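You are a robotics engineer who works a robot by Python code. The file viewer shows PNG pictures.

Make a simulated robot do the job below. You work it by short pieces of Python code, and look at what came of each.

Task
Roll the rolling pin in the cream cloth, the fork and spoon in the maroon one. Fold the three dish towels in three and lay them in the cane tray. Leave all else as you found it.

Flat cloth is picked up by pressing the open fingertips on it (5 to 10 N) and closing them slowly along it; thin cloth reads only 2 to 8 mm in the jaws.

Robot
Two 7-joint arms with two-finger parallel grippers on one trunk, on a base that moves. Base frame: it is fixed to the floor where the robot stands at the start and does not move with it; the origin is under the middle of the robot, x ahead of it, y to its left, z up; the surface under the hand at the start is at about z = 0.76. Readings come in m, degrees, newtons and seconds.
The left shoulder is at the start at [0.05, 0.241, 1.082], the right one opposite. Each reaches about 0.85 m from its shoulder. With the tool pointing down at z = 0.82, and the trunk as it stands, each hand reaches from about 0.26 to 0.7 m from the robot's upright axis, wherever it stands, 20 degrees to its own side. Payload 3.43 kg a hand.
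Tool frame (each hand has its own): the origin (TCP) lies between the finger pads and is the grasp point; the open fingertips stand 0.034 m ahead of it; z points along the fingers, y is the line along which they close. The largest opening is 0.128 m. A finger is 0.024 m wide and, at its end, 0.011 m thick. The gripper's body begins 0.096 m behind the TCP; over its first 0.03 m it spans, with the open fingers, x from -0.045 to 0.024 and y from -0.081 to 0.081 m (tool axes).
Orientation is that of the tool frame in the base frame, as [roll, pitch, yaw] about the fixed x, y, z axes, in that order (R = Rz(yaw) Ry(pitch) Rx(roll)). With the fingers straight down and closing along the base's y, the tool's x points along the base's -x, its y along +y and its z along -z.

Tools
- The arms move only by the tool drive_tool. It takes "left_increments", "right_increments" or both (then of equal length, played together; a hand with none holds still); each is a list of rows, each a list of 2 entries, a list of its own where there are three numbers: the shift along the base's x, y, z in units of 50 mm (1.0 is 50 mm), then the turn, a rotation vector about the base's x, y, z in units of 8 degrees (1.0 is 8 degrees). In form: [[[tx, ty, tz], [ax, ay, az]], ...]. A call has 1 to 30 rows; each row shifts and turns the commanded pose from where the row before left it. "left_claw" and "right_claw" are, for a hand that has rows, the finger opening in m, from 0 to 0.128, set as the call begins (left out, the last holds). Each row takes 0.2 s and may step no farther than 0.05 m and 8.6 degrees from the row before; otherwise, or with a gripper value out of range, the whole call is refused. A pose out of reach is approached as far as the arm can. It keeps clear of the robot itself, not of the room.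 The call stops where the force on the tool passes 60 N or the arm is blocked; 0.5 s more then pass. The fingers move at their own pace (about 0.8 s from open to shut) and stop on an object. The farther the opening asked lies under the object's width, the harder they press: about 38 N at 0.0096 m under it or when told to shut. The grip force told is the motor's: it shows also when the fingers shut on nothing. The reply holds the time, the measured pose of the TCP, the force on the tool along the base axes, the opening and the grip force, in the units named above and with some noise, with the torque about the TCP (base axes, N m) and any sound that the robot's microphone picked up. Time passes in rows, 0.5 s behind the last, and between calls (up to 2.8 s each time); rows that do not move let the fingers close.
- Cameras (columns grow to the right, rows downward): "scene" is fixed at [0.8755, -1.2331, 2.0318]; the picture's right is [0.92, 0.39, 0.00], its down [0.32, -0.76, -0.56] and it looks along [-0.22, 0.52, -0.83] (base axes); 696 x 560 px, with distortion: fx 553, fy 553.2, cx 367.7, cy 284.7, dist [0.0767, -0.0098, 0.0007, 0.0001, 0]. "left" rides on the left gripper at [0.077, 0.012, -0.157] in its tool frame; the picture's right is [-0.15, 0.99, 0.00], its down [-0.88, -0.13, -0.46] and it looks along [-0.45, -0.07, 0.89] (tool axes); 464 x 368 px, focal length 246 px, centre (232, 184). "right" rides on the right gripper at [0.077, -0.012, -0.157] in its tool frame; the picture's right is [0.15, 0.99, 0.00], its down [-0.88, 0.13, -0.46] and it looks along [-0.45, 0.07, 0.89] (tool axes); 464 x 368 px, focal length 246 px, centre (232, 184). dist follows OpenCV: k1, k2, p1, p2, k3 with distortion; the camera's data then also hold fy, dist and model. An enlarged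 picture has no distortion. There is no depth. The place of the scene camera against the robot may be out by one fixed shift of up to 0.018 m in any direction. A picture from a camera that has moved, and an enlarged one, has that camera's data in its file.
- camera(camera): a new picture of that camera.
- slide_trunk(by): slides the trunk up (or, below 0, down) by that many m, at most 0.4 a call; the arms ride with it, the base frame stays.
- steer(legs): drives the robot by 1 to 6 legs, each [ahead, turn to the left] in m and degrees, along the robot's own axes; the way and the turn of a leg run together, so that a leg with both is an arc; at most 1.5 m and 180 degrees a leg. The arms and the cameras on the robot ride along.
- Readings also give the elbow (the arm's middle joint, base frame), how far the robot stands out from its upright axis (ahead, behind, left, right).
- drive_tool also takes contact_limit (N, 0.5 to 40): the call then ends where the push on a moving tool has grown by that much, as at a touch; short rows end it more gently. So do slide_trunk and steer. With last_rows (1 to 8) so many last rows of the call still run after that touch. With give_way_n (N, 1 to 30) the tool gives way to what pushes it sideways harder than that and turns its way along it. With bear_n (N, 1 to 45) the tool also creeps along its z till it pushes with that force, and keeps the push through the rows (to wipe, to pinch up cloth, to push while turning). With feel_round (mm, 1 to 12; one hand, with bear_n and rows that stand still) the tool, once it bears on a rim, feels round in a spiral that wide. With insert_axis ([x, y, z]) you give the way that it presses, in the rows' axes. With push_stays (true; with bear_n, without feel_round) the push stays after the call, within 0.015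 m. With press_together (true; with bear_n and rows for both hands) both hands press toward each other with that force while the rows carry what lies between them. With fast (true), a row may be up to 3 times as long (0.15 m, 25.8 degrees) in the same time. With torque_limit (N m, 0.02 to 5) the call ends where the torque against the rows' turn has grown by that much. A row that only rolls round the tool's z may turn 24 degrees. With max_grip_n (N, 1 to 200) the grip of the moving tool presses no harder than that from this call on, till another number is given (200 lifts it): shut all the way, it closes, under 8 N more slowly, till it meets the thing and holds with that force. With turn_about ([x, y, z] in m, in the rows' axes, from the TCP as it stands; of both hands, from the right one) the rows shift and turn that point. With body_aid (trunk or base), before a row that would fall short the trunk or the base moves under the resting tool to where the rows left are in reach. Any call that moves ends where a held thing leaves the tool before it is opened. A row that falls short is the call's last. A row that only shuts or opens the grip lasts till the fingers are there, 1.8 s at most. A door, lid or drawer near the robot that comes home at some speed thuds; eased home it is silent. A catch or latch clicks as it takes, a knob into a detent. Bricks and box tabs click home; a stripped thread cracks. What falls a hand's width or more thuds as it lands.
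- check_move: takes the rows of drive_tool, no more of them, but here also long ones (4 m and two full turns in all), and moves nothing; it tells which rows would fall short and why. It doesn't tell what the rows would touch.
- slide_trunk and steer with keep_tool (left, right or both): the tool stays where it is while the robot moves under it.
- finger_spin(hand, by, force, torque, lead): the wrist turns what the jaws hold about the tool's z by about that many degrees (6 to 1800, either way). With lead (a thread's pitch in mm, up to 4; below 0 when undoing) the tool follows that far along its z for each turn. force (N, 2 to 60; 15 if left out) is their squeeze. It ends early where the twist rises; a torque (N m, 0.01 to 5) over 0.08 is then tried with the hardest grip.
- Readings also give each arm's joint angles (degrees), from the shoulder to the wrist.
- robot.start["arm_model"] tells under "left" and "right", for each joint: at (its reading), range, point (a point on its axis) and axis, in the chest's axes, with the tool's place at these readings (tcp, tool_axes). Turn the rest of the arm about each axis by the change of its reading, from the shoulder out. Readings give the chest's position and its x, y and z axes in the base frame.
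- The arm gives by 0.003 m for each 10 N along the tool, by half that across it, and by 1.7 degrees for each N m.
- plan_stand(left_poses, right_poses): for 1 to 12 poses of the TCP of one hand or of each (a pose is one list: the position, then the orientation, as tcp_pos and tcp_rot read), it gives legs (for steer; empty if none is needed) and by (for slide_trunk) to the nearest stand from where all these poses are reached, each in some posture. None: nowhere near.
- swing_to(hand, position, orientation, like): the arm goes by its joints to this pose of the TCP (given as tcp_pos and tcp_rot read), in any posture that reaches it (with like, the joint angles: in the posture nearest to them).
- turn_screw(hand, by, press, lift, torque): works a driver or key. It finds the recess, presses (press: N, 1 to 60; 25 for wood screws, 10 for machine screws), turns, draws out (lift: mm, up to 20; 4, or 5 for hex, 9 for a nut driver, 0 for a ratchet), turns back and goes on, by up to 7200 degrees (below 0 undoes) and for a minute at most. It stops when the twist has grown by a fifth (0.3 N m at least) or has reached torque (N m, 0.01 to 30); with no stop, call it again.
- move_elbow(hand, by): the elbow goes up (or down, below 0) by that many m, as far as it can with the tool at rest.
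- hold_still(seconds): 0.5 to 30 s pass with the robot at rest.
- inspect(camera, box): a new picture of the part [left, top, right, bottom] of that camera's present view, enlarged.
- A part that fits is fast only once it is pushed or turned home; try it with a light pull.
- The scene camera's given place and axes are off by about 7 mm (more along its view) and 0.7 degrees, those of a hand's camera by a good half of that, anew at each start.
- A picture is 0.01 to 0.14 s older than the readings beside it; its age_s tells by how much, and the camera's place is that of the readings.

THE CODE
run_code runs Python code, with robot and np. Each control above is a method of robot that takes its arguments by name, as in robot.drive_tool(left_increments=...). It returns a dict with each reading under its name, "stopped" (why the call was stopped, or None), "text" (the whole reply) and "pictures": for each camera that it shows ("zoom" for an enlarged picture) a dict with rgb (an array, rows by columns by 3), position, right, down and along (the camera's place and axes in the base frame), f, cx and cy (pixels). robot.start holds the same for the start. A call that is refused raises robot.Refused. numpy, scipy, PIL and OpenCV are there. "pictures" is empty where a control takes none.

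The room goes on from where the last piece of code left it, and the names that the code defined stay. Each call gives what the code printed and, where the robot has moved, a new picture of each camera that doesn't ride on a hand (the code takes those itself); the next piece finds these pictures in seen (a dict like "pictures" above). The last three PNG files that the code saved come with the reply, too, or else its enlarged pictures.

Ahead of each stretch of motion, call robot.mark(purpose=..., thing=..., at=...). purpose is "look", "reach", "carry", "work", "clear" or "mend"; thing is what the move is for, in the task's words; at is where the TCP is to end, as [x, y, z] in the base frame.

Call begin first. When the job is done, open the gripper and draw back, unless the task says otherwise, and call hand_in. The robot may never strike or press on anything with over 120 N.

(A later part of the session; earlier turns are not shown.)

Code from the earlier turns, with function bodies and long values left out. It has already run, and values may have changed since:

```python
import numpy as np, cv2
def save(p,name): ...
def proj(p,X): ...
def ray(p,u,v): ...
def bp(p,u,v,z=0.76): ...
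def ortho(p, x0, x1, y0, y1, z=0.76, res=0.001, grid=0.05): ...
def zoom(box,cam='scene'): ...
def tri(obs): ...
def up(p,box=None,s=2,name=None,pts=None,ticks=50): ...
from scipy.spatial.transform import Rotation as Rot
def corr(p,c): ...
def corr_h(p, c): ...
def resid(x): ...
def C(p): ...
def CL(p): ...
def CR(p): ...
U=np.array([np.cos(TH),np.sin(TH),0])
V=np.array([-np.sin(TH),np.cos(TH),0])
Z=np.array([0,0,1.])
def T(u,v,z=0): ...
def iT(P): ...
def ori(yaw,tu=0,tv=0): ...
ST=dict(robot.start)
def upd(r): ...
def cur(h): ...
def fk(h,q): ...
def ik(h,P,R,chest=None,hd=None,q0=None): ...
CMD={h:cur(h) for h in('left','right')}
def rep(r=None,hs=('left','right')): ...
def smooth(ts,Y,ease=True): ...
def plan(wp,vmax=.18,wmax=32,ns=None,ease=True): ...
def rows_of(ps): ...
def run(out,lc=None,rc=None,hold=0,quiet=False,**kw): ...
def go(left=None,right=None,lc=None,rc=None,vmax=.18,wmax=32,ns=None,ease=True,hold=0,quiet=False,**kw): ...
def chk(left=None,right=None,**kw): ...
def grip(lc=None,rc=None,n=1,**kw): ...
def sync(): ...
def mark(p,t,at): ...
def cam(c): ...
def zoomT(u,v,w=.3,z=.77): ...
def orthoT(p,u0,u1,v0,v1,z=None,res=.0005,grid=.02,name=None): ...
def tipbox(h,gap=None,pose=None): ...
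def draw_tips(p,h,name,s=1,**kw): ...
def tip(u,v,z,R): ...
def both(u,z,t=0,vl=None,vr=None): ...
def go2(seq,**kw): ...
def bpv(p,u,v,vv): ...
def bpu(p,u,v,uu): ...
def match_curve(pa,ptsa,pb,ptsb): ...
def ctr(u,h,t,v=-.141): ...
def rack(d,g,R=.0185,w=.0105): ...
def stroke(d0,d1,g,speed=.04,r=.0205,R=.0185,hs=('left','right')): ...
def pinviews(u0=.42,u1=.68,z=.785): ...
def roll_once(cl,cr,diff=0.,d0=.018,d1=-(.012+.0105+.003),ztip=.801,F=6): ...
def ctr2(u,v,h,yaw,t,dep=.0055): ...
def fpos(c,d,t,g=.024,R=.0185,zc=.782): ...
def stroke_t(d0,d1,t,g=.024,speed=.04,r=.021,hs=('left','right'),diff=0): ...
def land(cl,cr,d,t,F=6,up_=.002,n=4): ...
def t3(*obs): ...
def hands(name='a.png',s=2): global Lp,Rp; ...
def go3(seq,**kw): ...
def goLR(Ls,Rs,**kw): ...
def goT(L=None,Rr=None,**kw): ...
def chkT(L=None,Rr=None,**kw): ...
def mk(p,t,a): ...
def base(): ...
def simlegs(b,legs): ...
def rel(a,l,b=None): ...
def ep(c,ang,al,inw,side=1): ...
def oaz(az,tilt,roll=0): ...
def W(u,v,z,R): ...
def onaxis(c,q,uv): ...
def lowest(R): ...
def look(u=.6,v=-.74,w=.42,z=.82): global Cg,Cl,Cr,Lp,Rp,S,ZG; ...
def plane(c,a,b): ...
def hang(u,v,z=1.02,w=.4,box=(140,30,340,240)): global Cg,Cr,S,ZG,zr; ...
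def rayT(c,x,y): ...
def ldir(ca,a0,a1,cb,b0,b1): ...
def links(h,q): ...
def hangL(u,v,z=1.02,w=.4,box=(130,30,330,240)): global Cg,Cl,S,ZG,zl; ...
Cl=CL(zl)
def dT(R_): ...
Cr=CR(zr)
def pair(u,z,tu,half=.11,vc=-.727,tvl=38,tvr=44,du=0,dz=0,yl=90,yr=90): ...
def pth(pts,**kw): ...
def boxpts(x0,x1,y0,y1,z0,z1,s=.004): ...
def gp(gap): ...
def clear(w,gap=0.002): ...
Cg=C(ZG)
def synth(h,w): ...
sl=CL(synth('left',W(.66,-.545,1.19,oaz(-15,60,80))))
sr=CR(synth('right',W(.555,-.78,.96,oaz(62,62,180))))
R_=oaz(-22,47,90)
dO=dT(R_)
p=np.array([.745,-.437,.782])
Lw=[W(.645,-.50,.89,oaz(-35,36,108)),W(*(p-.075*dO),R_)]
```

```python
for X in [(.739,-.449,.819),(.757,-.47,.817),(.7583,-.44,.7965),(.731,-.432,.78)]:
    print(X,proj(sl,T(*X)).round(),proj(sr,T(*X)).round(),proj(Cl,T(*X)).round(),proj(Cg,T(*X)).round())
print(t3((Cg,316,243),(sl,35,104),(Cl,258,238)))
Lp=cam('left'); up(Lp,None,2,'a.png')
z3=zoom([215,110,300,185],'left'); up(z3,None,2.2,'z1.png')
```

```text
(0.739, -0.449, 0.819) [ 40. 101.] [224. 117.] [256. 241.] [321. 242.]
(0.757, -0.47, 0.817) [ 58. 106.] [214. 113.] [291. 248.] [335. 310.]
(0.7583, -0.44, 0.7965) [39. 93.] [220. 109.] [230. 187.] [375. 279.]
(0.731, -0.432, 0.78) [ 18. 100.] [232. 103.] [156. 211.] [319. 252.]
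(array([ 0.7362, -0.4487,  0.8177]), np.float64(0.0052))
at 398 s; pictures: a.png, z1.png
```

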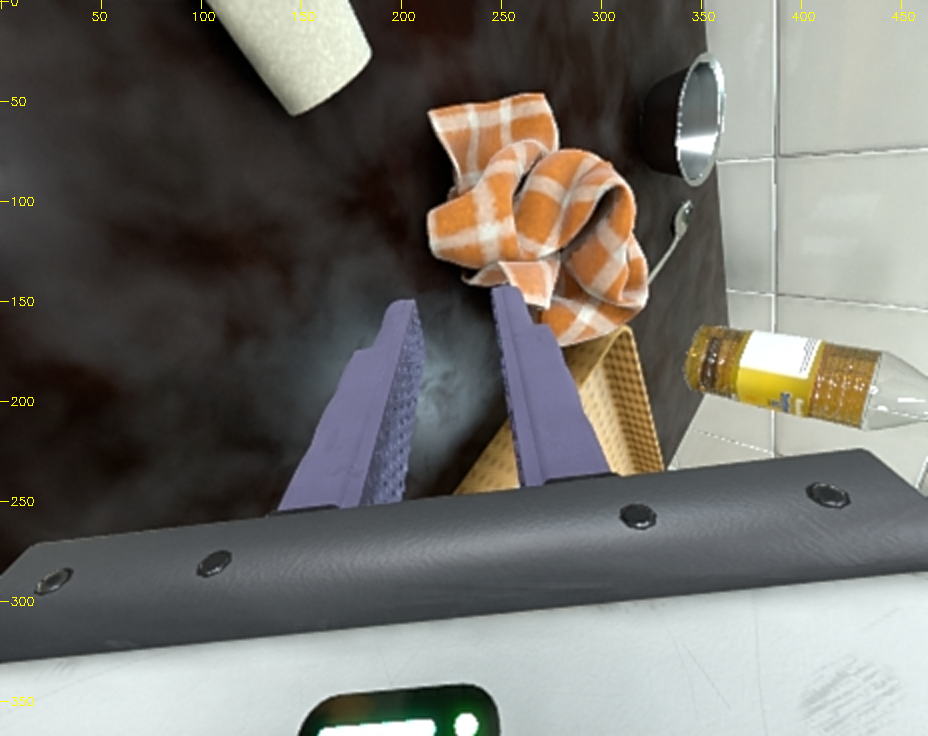

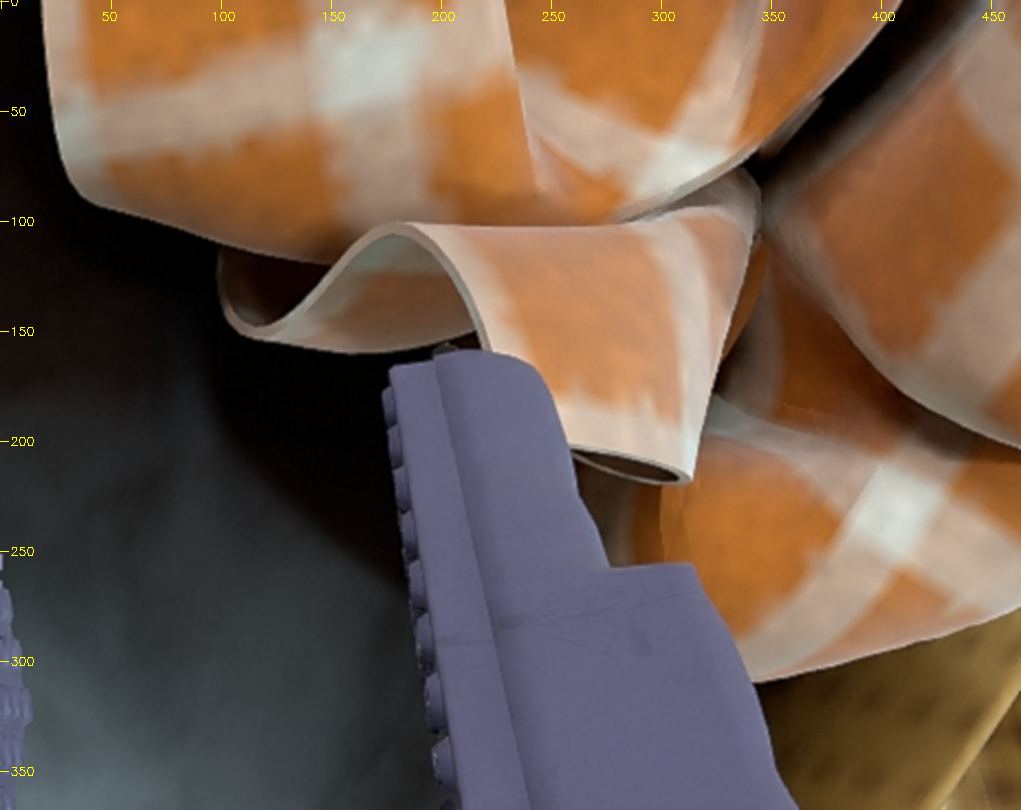

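```python
def Rzx(z,x):
    z=np.array(z,float); z/=np.linalg.norm(z); x=np.array(x,float); x-=z*(x@z); x/=np.linalg.norm(x)
    M=np.c_[U,V,Z]; return Rot.from_matrix(M@np.c_[x,np.cross(z,x),z])
zz=np.array([.83,-.2,-.52]); n=np.array([.471,.396,.77]); x=np.cross(n,zz); x*=np.sign(x[1]); print(x/np.linalg.norm(x))
R_=Rzx(zz,x); dO=dT(R_); p=np.array([.7595,-.454,.8075])
Lw=[W(*(p-.048*dO),R_),W(*p,R_)]
print([clear(w,.026) for w in Lw]); chk(left=Lw,ns=[5,5])
mark('reach','corner of the orange dish towel',Lw[-1][0])
r=go(left=Lw,ns=[5,5],lc=.026)
hangL(.75,-.45,.81,.12,(180,90,300,200))
```

```text
[-0.0529  0.9008 -0.4309]
[(np.float64(0.09), np.float64(0.81)), (np.float64(0.068), np.float64(0.785))]
13 rows: every row is in reach
left uvz [ 0.7307 -0.4472  0.8249] x [-0.05  0.9  -0.43] z [ 0.83 -0.2  -0.52] F [-0.3  0.5  1.1] gap 0.0259 gf 0.1 q [52.5, 51.8, -67.8, 108.1, 19.7, -47.5, -1.8]
t 400.6 ["left joints allow a turn about the tool's z of: [230.0, -250.0]"]
at 401 s; pictures: scene, z1.png, z2.png
```

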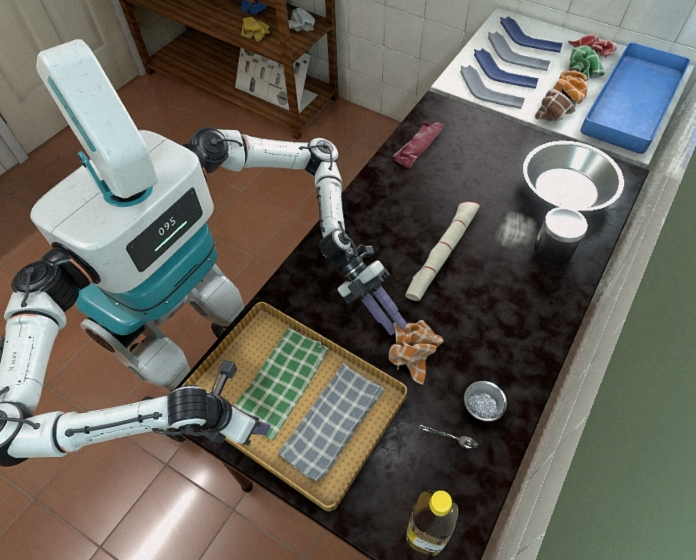

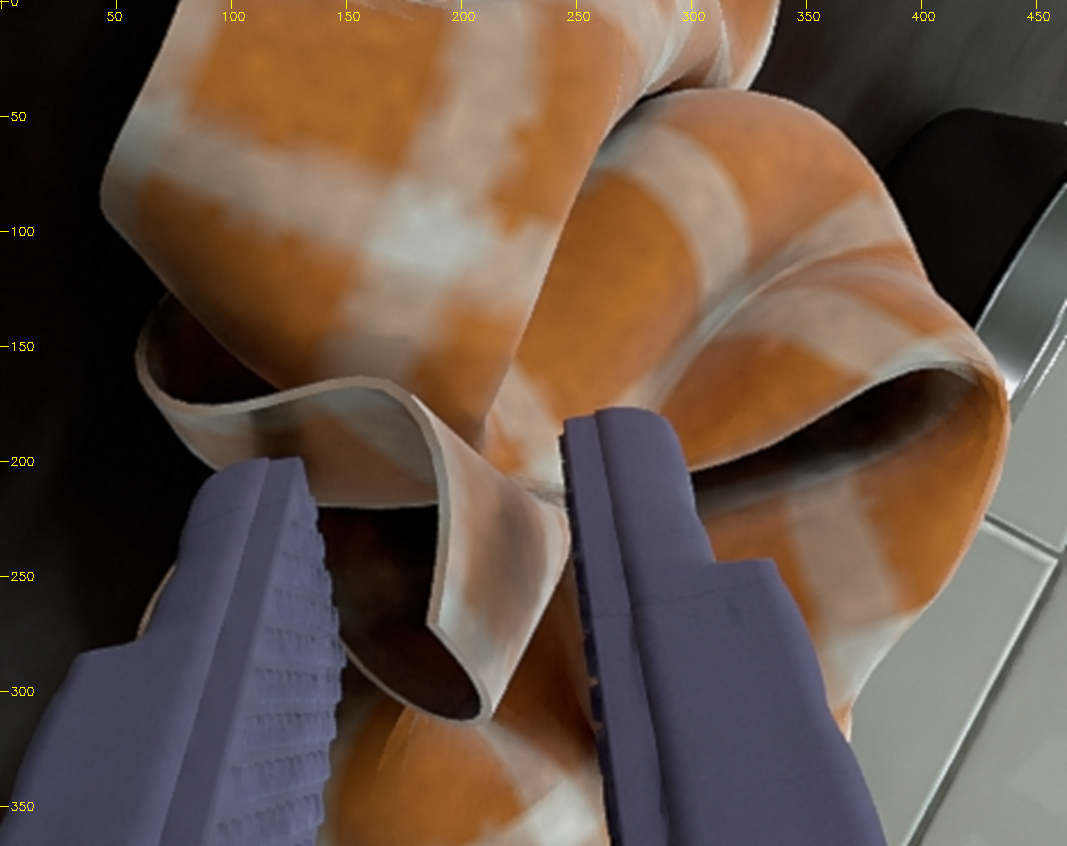

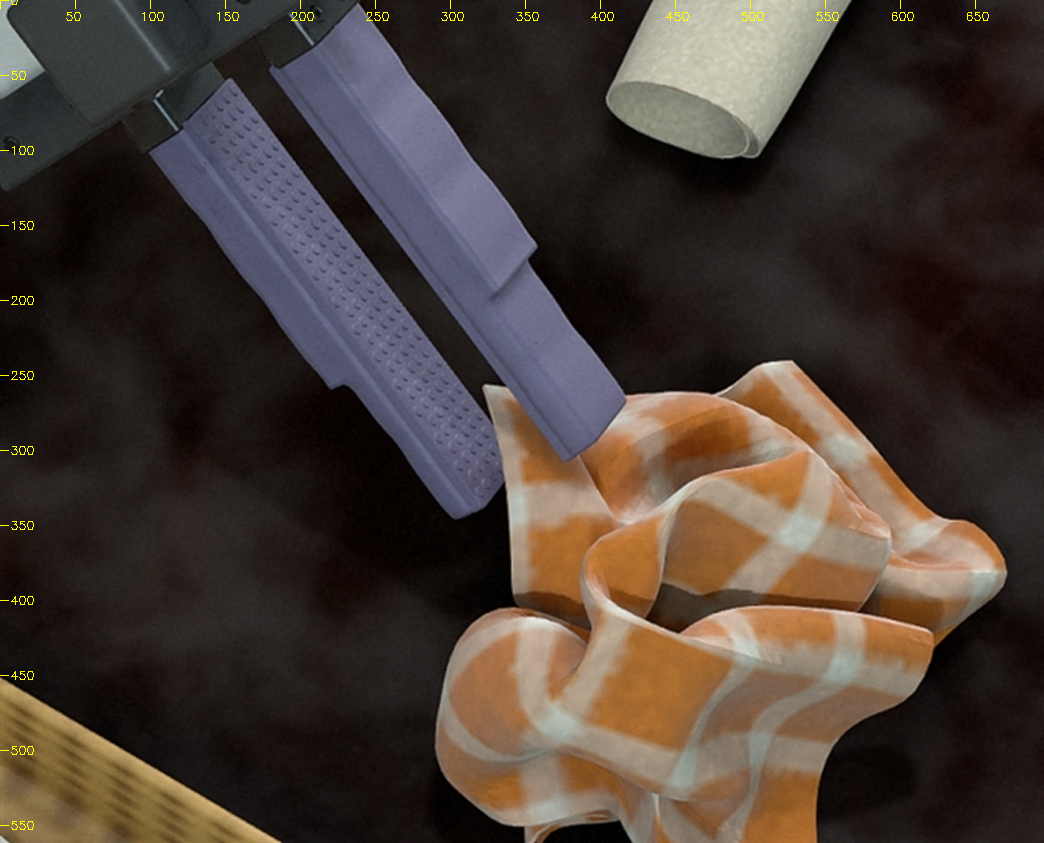

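```python
r=grip(0,None,4)
Lw=[W(.765,-.457,.90,oaz(-15,56,115)),W(.74,-.47,1.13,oaz(-30,52,115)),W(.66,-.56,1.235,oaz(-52,50,115))]
Rw=[W(.63,-.853,.92,oaz(70,32,15)),W(.60,-.84,.98,oaz(70,60,5)),W(.58,-.80,1.0,oaz(72,85,0))]
chk(left=Lw,right=Rw,vmax=.16)
```

```text
left uvz [ 0.7312 -0.4468  0.8249] x [-0.05  0.9  -0.43] z [ 0.83 -0.2  -0.52] F [-0.6  0.1  1. ] gap 0.0018 gf 37.9 q [52.5, 51.8, -67.8, 108.0, 19.8, -47.4, -1.9]
t 402.0 ["left joints allow a turn about the tool's z of: [230.0, -250.0]"]
15 rows: every row is in reach
at 402 s; pictures: scene
```

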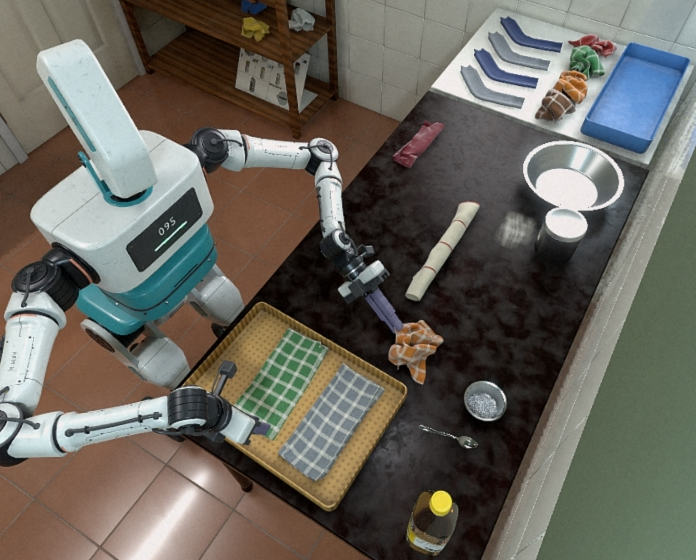

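```python
Lw=[W(.765,-.457,.90,oaz(-15,56,115)),W(.745,-.47,1.17,oaz(-30,53,115)),W(.66,-.56,1.245,oaz(-52,52,115))]
chk(left=Lw,right=Rw,vmax=.15)
mark('carry','orange dish towel',Lw[-1][0])
r=go(left=Lw,right=Rw,vmax=.15,rc=.034)
```

```text
17 rows: every row is in reach
left uvz [ 0.6434 -0.5377  1.266 ] x [ 0.56  0.76 -0.33] z [ 0.48 -0.62 -0.62] F [-0.4  0.1 -0.3] gap 0.0018 gf 37.8 q [107.6, 34.3, -49.4, 81.4, 96.8, -89.4, -60.7]
right uvz [ 0.569  -0.8324  1.0039] x [0.02 0.08 1.  ] z [ 0.31  0.95 -0.08] F [ 1.5 -0.8  1. ] gap 0.0338 gf 0.0 q [40.4, 77.4, -45.4, 111.0, 163.1, -43.0, 94.2]
t 406.1 ["left joints allow a turn about the tool's z of: [110.0, -230.0]", "right joints allow a turn about the tool's z of: [70.0, -300.0]"]
at 406 s; pictures: scene
```

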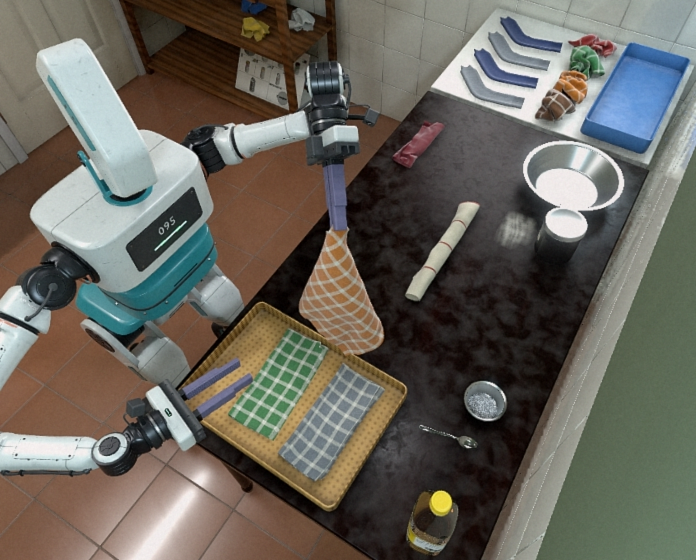

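```python
hang(.66,-.56,1.04,.42,(100,0,360,200))
```

```text
at 409 s; pictures: z1.png, z2.png
```

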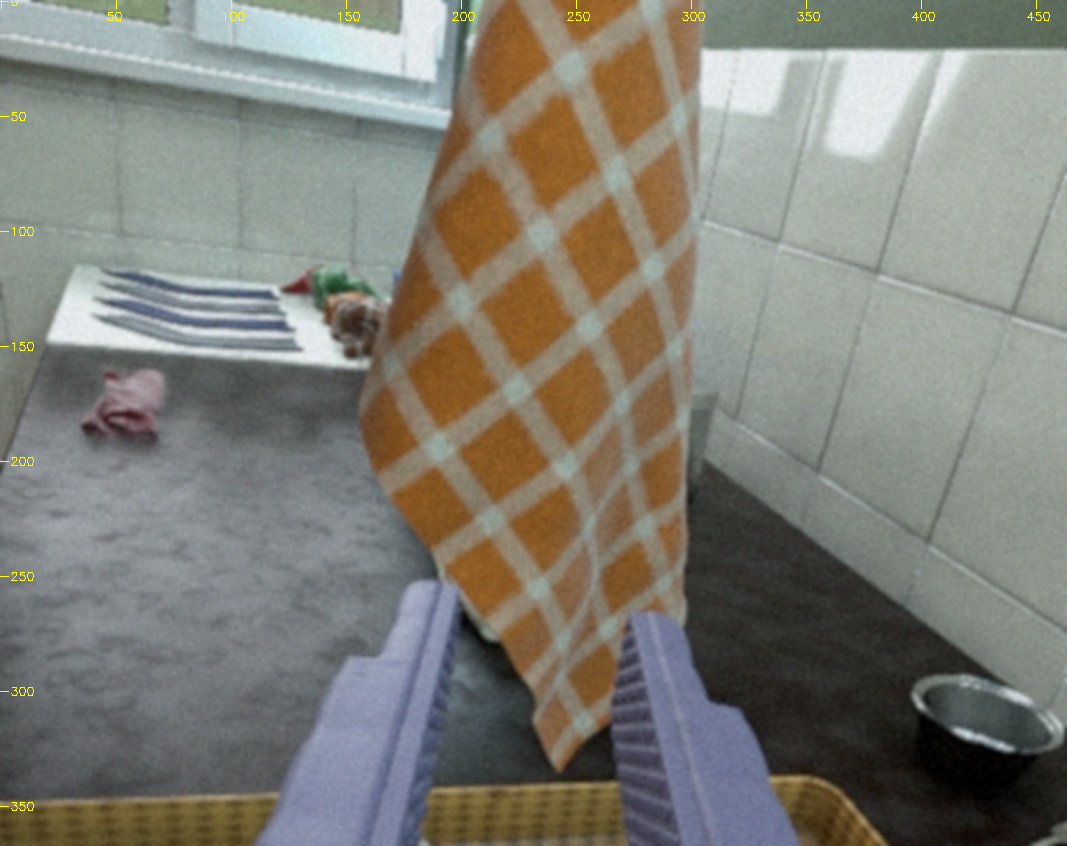

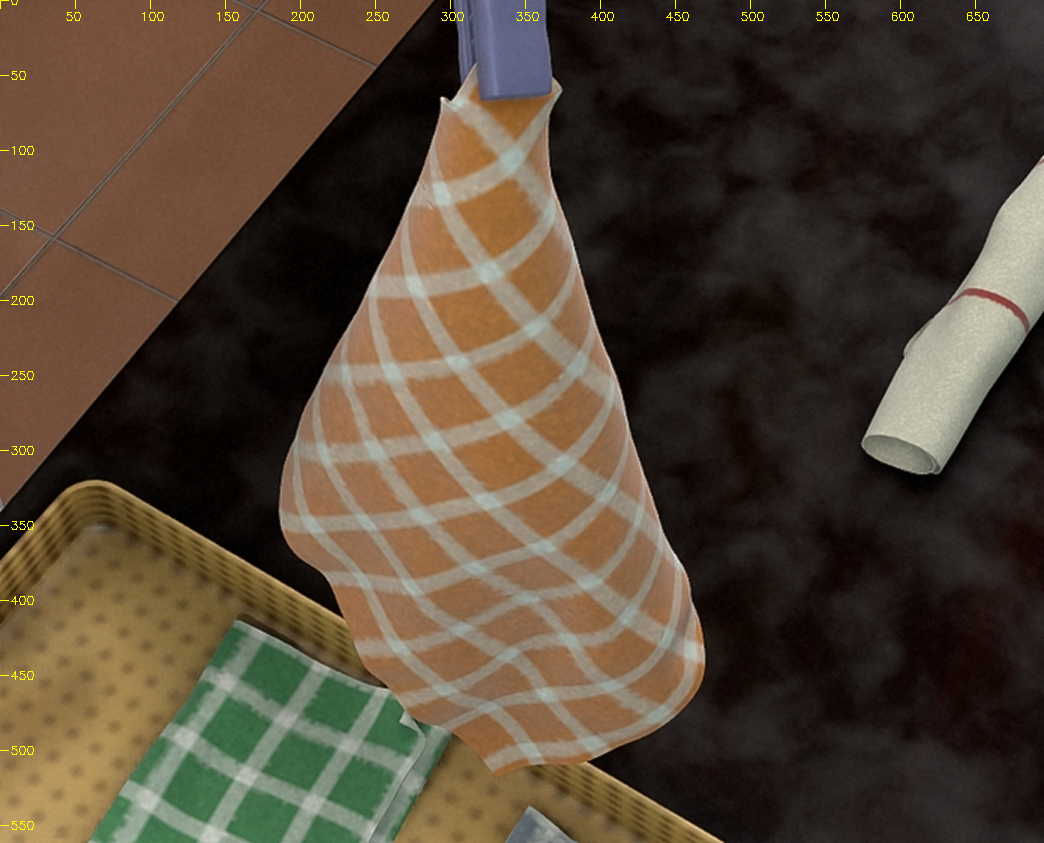

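```python
Lp=cam('left'); up(Lp,None,2.2,'a.png'); print(iT(Lp['position']))
```

```text
[ 0.6183 -0.3838  1.3456]
at 410 s; pictures: a.png
```

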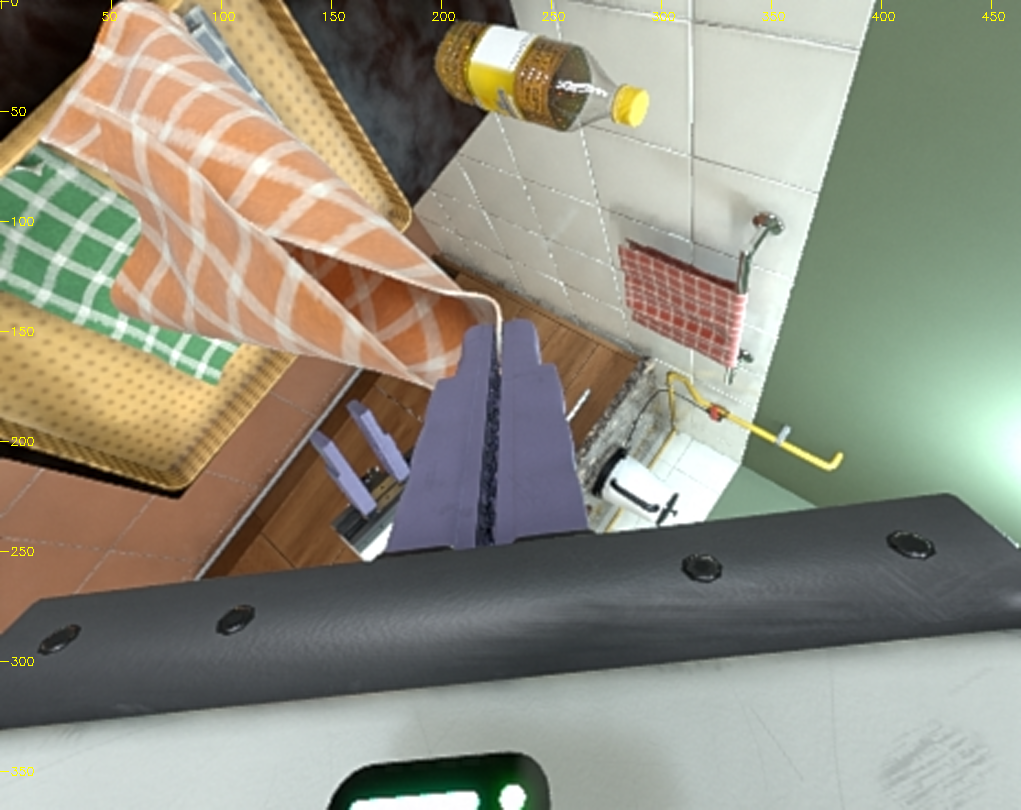

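```python
zl=zoom([0,0,190,160],'left'); up(zl,None,2.4,'z1.png'); Cl=CL(zl)
z3=zoom([10,10,110,100],'left'); up(z3,None,2.2,'z2.png')
```

```text
at 410 s; pictures: z1.png, z2.png
```

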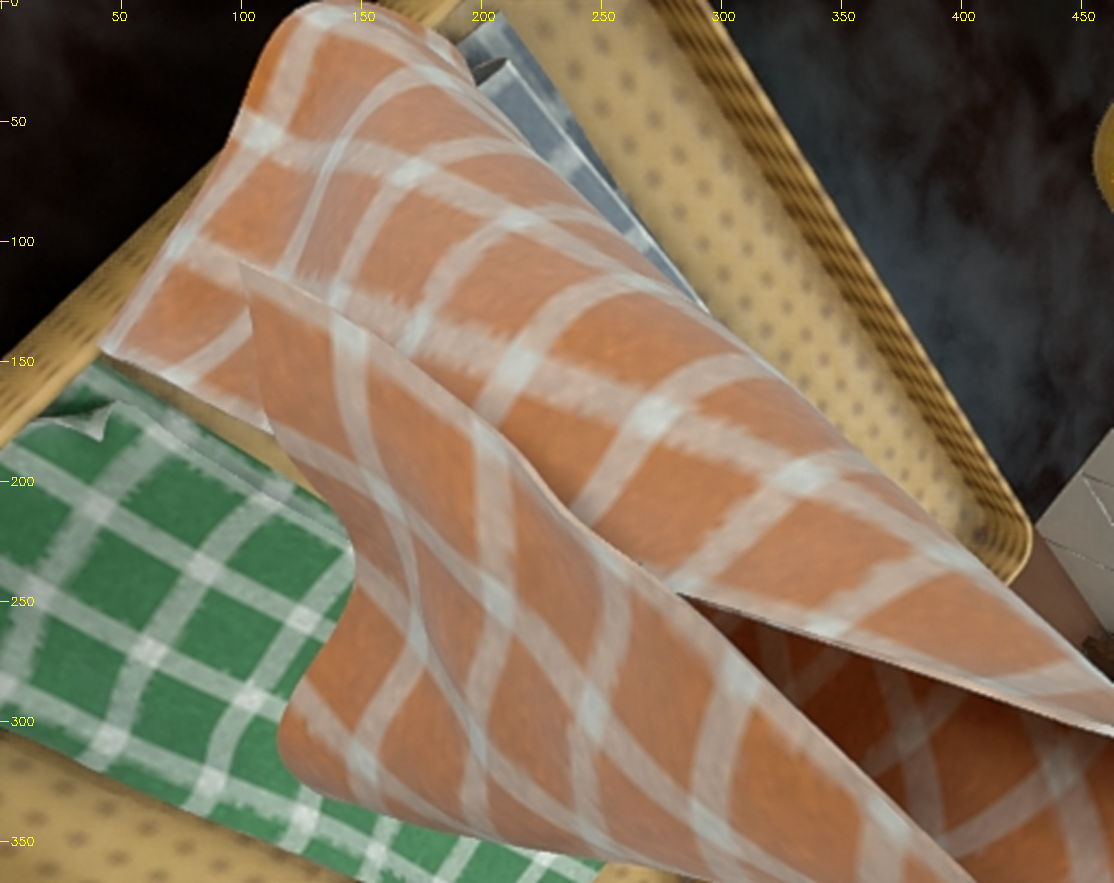

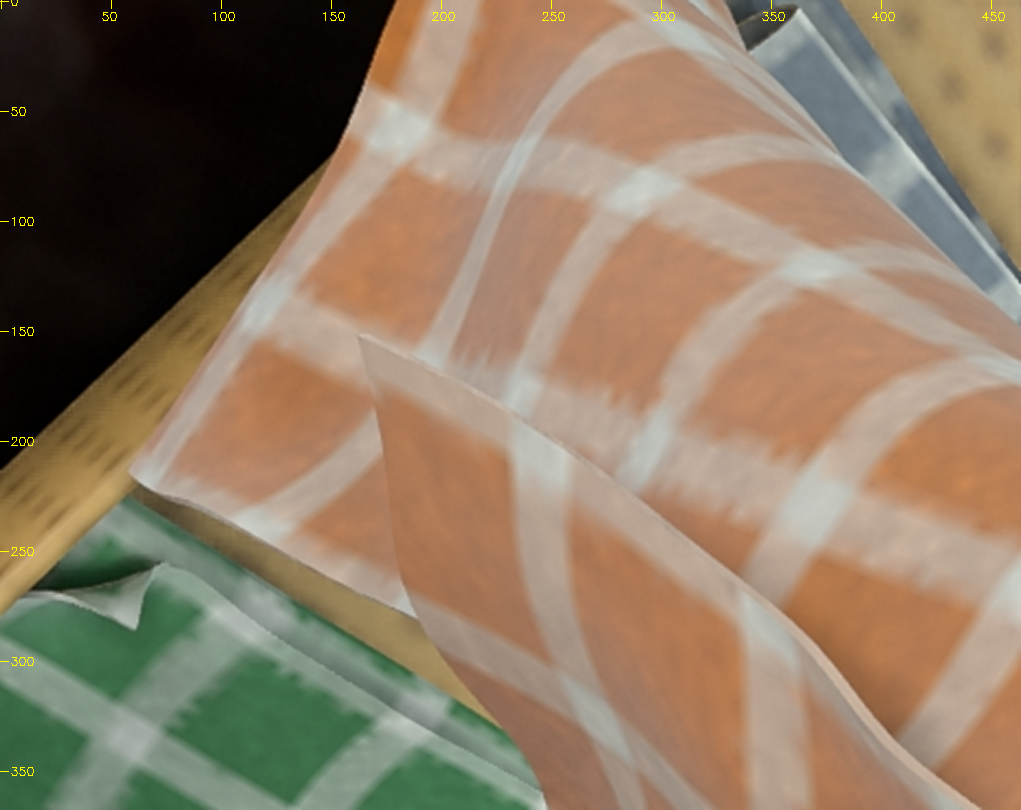

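```python
def atdist(c,q,X,d):
    o_=iT(np.array(c['position'])); r_=ray(c,*q); r_=iT(r_/np.linalg.norm(r_)); b=(np.array(X)-o_)@r_; h2=np.sum((np.array(X)-o_)**2)-b*b
    s=np.sqrt(max(d*d-h2,0)); return (o_+r_*(b-s)).round(3),(o_+r_*(b+s)).round(3)
B=atdist(Cl,(100,108),(.66,-.56,1.245),.232)[1]; print(B)
print('short hem',atdist(Cl,(142,128),B,.024),'long hem',atdist(Cl,(115,184),B,.034))
for X in atdist(Cl,(115,184),B,.034): print(atdist(Cl,(147,238),X,.034))
print('D',atdist(Cl,(42,144),(.66,-.56,1.245),.325)[1])
```

```text
[ 0.652 -0.502  1.021]
short hem (array([ 0.655, -0.509,  1.044]), array([ 0.659, -0.522,  1.01 ])) long hem (array([ 0.629, -0.516,  1.041]), array([ 0.63 , -0.527,  1.016]))
(array([ 0.618, -0.525,  1.072]), array([ 0.618, -0.546,  1.03 ]))
(array([ 0.618, -0.538,  1.046]), array([ 0.618, -0.558,  1.007]))
D [ 0.625 -0.529  0.923]
at 410 s; pictures: none, as the robot has not moved
```

```python
Lw=[W(.72,-.60,1.245,oaz(-22,54,158)),W(.77,-.63,1.24,oaz(6,55,200))]
Rw=[W(.61,-.77,1.0,oaz(45,88,0)),W(.655,-.72,1.0,oaz(18,90,0))]
chk(left=Lw,right=Rw,vmax=.15,wmax=36)
for az in (20,5,-10,-20):
    a=ik('right',*W(.745,-.68,1.03,oaz(az,100,0))); print(az,a,links('right',a[0]))
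print(ik('left',*Lw[-1]),ik('right',*Rw[-1]))
```

```text
20 rows: every row is in reach
20 (array([ 43.,  29., -55., 114., 152.,  45.,  70.]), np.float64(0.0), np.float64(0.0)) [array([ 0.361, -1.023,  0.886]), array([ 0.497, -0.772,  0.981])]
5 (array([ 38.,  13., -52., 111., 138.,  60.,  62.]), np.float64(0.0), np.float64(0.0)) [array([ 0.361, -0.941,  0.85 ]), array([ 0.481, -0.702,  0.986])]
-10 (array([ 34.,  -3., -50., 101., 121.,  69.,  58.]), np.float64(0.0), np.float64(0.0)) [array([ 0.347, -0.855,  0.834]), array([ 0.481, -0.63 ,  0.982])]
-20 (array([ 36., -10., -50.,  91., 111.,  76.,  61.]), np.float64(0.0), np.float64(0.0)) [array([ 0.353, -0.818,  0.845]), array([ 0.496, -0.59 ,  0.979])]
(array([114.,  -2., -61.,  58.,  45., -99.,  73.]), np.float64(0.0), np.float64(0.0)) (array([ 46.,  44., -64., 137., 161.,  65.,  72.]), np.float64(0.0), np.float64(0.0))
at 410 s; pictures: scene
```

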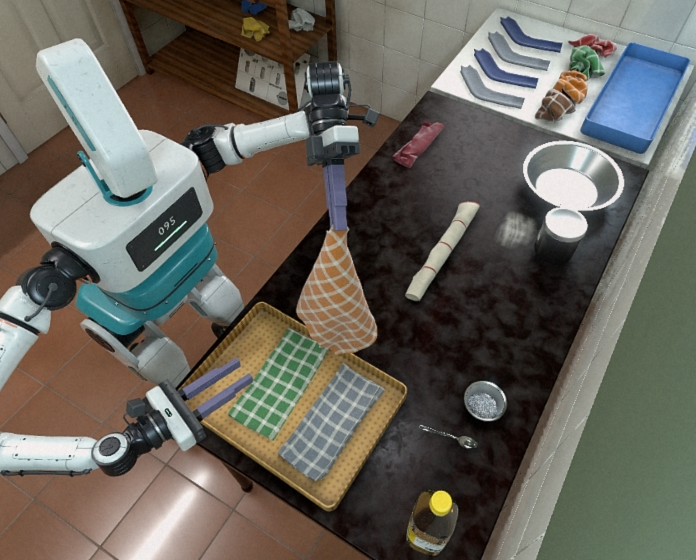

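```python
Lw=[W(.715,-.60,1.245,oaz(-24,53,158)),W(.755,-.63,1.24,oaz(4,54,200))]
chk(left=Lw,vmax=.15,wmax=36)
mark('work','orange dish towel: turn its second corner to the right hand',Lw[-1][0])
r=go(left=Lw,vmax=.15,wmax=36)
```

```text
20 rows: every row is in reach
left uvz [ 0.7272 -0.6311  1.2597] x [-0.53 -0.38 -0.76] z [ 0.81  0.05 -0.59] F [-0.2  0.9  0.7] gap 0.0018 gf 38.2 q [118.1, 2.5, -67.9, 62.8, 55.6, -97.5, 75.9]
t 414.6 ["left joints allow a turn about the tool's z of: [250.0, -120.0]"]
at 415 s; pictures: scene
```

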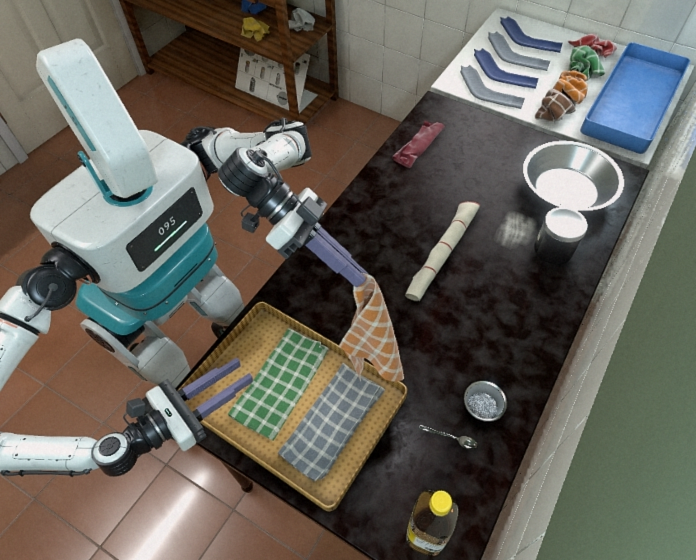

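```python
hang(.75,-.64,1.04,.42,(180,0,440,200))
Lp=cam('left'); up(Lp,None,2.2,'a.png')
```

```text
at 417 s; pictures: z1.png, z2.png, a.png
```

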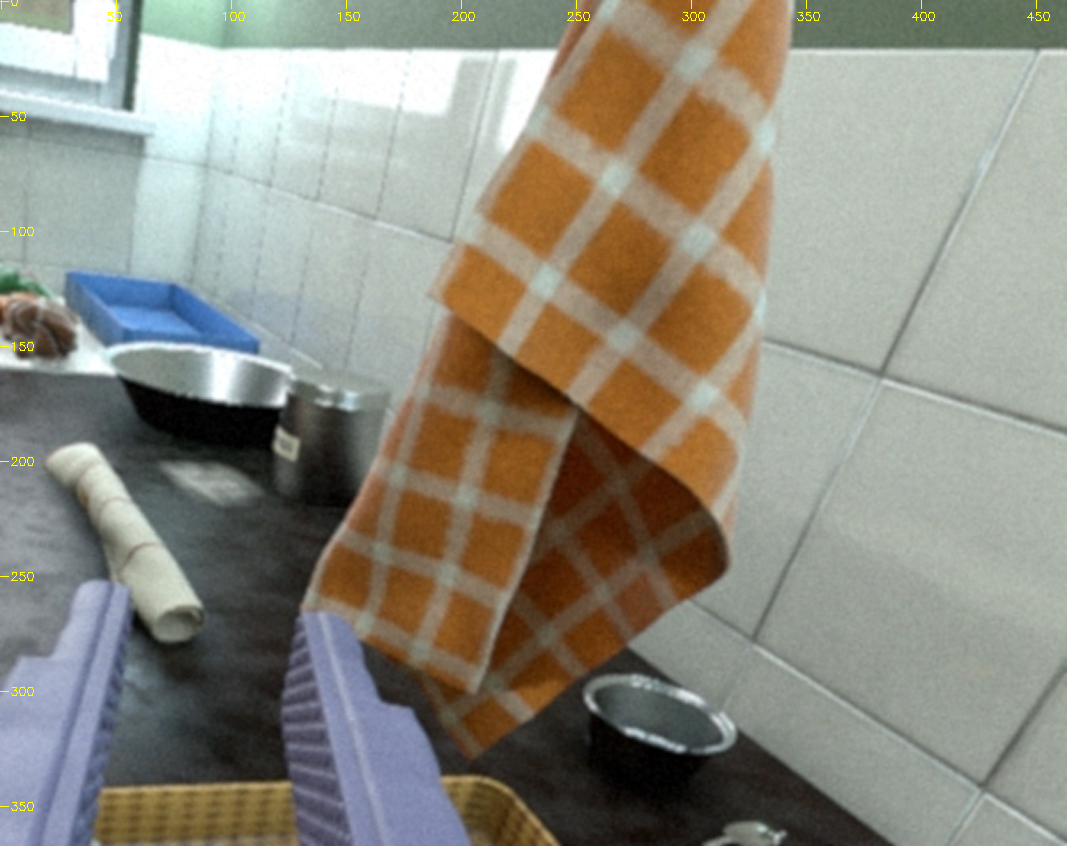

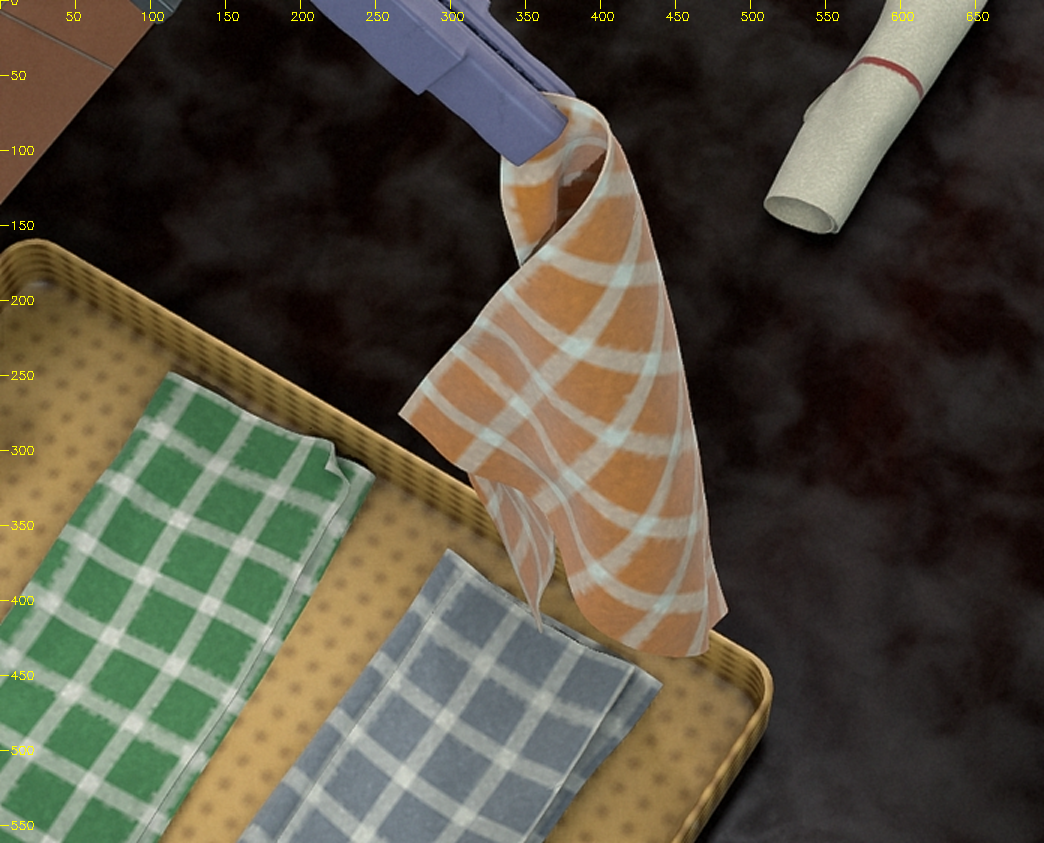

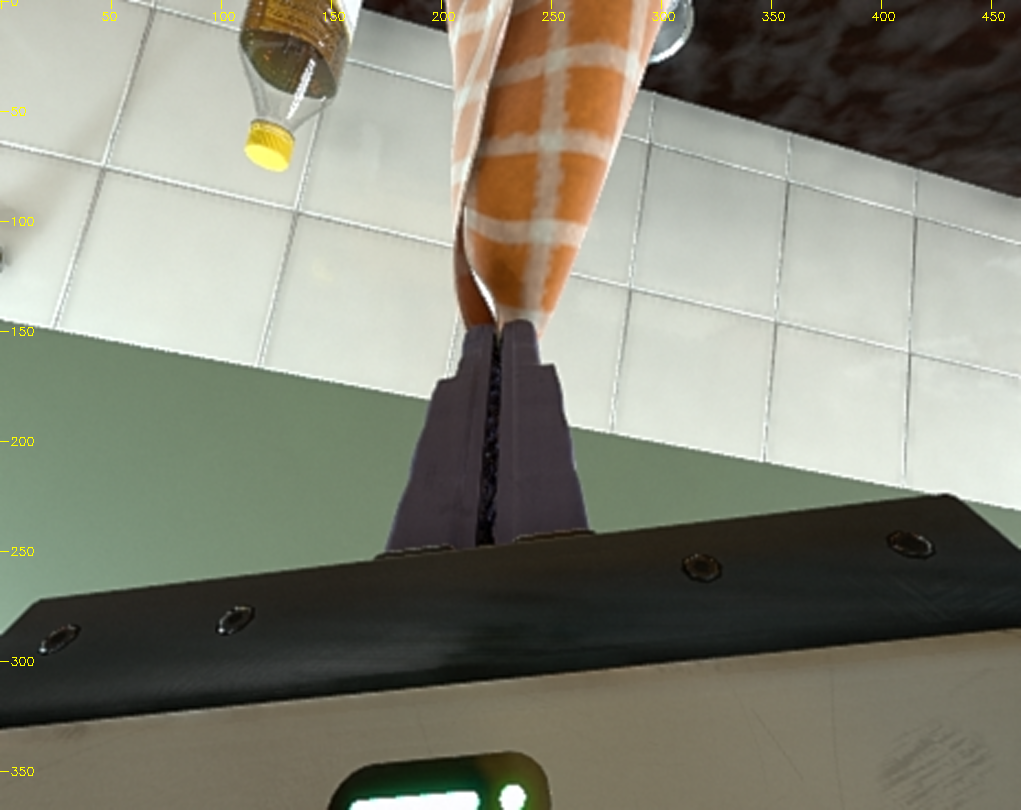

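```python
hang(.71,-.66,1.04,.2,(250,20,350,110))
```

```text
at 419 s; pictures: z1.png, z2.png
```

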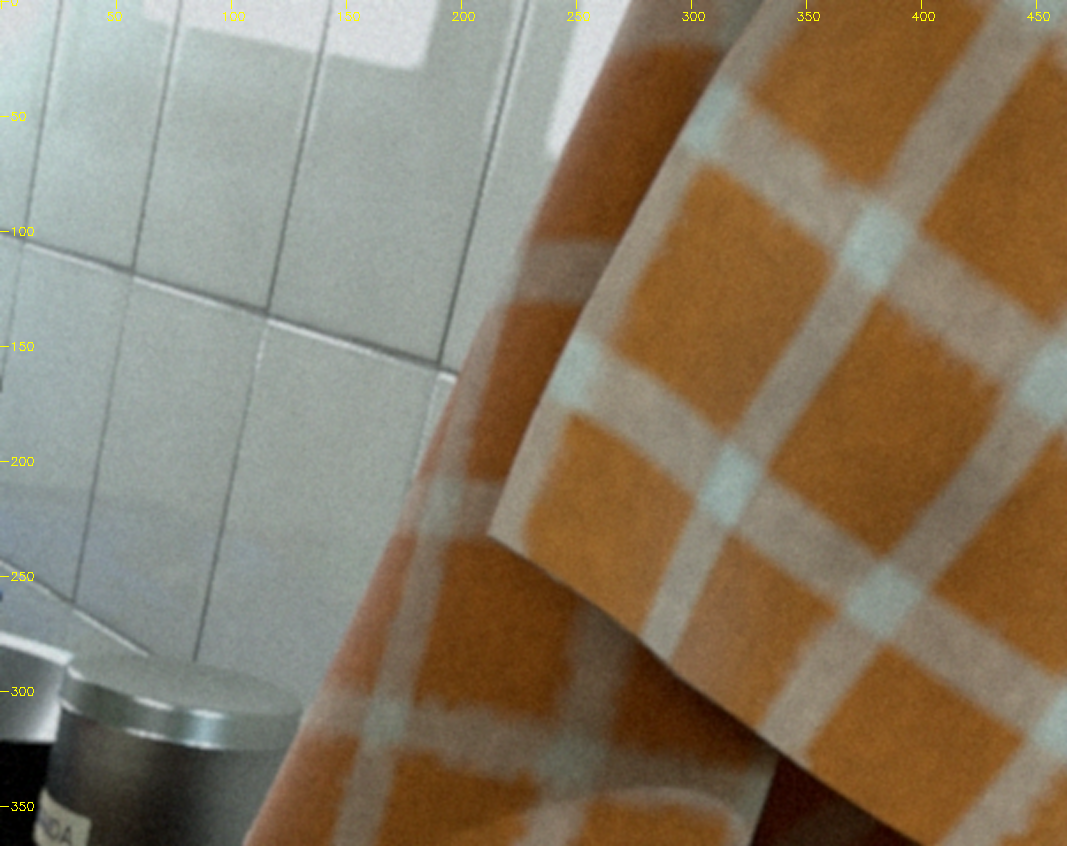

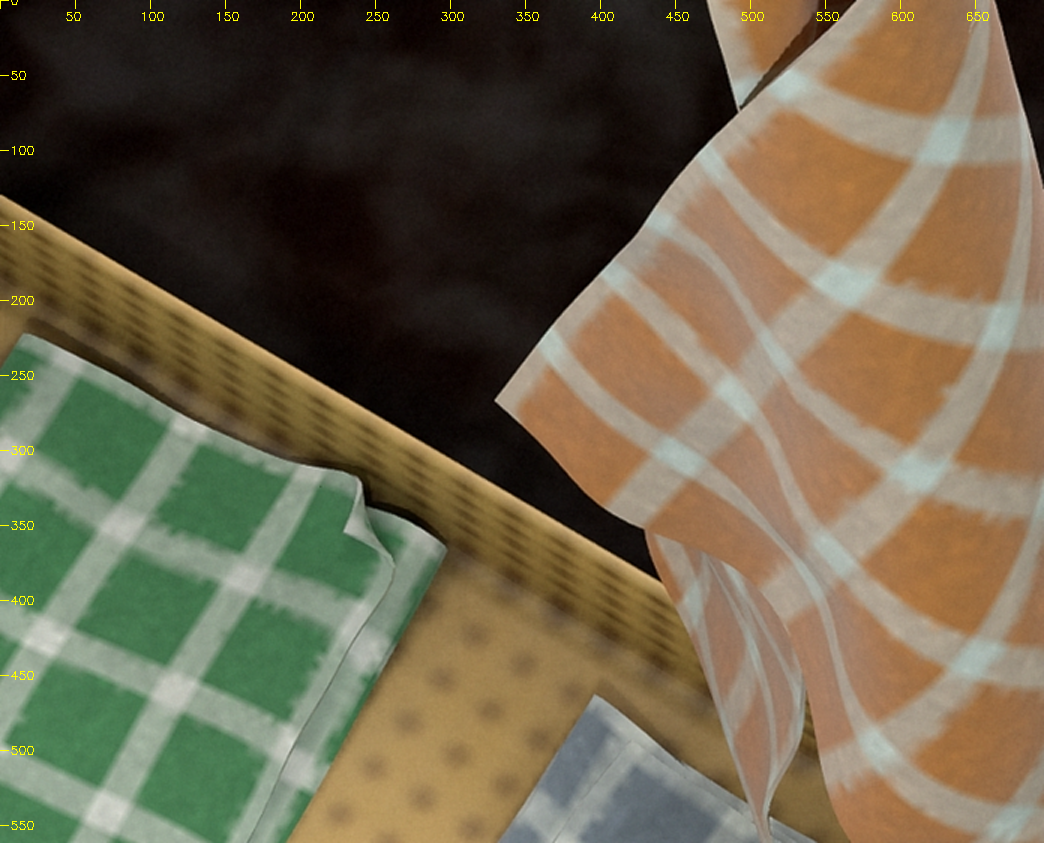

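```python
for a,b in [((212,231),(330,267)),((247,161),(368,231)),((308,50),(410,180)),((315,211),(452,305)),((379,105),(487,265)),((384,260),(535,385)),((286,284),(415,345))]:
    print(t3((Cr,)+a,(Cg,)+b))
```

```text
(array([ 0.7058, -0.6625,  1.0505]), np.float64(0.0001))
(array([ 0.7158, -0.6563,  1.0714]), np.float64(0.0002))
(array([ 0.7286, -0.6521,  1.1044]), np.float64(0.0004))
(array([ 0.7455, -0.6587,  1.0598]), np.float64(0.0003))
(array([ 0.7573, -0.6582,  1.093 ]), np.float64(0.0001))
(array([ 0.7763, -0.6632,  1.048 ]), np.float64(0.0))
(array([ 0.7371, -0.6659,  1.0375]), np.float64(0.0004))
at 419 s; pictures: none, as the robot has not moved
```

```python
zz=np.array([.965,.15,.21]); n=np.array([.014,.97,-.22]); x=np.cross(n,zz); x*=np.sign(x[2]); R_=Rzx(zz,x); dO=dT(R_)
p=np.array([.7305,-.660,1.0585])
Rw=[W(.635,-.735,1.025,oaz(38,93,0)),W(*(p-.055*dO),R_)]
chk(right=Rw); chk(right=Rw+[W(*p,R_)])
q=None
for w in Rw+[W(*p,R_)]:
    q,e1,e2=ik('right',*w,q0=q); print(q,e1,e2,links('right',q))
```

```text
11 rows: every row is in reach
13 rows: every row is in reach
[ 52.  67. -65. 135. 161.  27.  90.] 0.0 0.0 [array([ 0.275, -1.165,  1.004]), array([ 0.424, -0.904,  1.011])]
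[ 53.  25. -74. 124. 142.  78.  60.] 0.0 0.0 [array([ 0.397, -1.001,  0.912]), array([ 0.417, -0.711,  0.989])]
[ 57.  22. -71. 114. 146.  71.  62.] 0.0 0.0 [array([ 0.414, -0.986,  0.927]), array([ 0.469, -0.7  ,  1.002])]
at 419 s; pictures: scene
```

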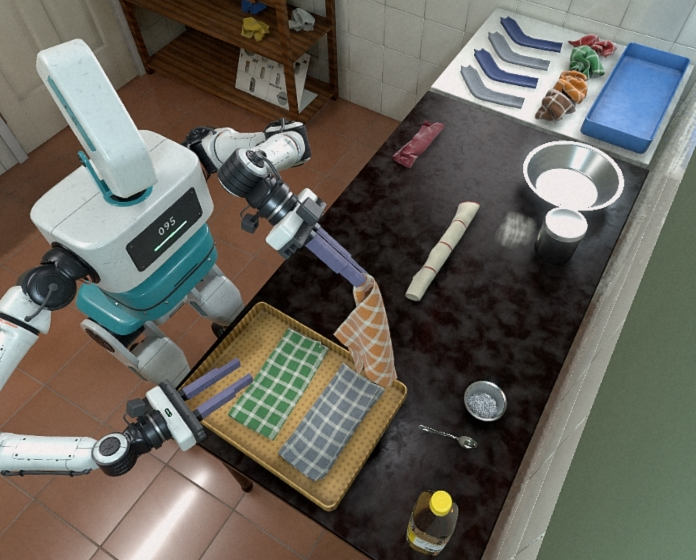

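```python
mark('reach','second corner of the orange dish towel',Rw[-1][0])
r=go(right=Rw,rc=.032)
print(iT(np.array(ST['right_elbow'])))
hang(.71,-.66,1.04,.2,(160,60,310,210))
```

```text
right uvz [ 0.6446 -0.6733  1.0399] x [-0.24  0.22  0.94] z [0.97 0.15 0.21] F [-3.2  0.1 -1.4] gap 0.031 gf 0.1 q [60.6, 26.0, -80.9, 124.0, 144.5, 82.3, 65.8]
t 421.5 ["right joints allow a turn about the tool's z of: [150.0, -270.0]"]
[ 0.4145 -1.0055  0.943 ]
at 421 s; pictures: scene, z1.png, z2.png
```

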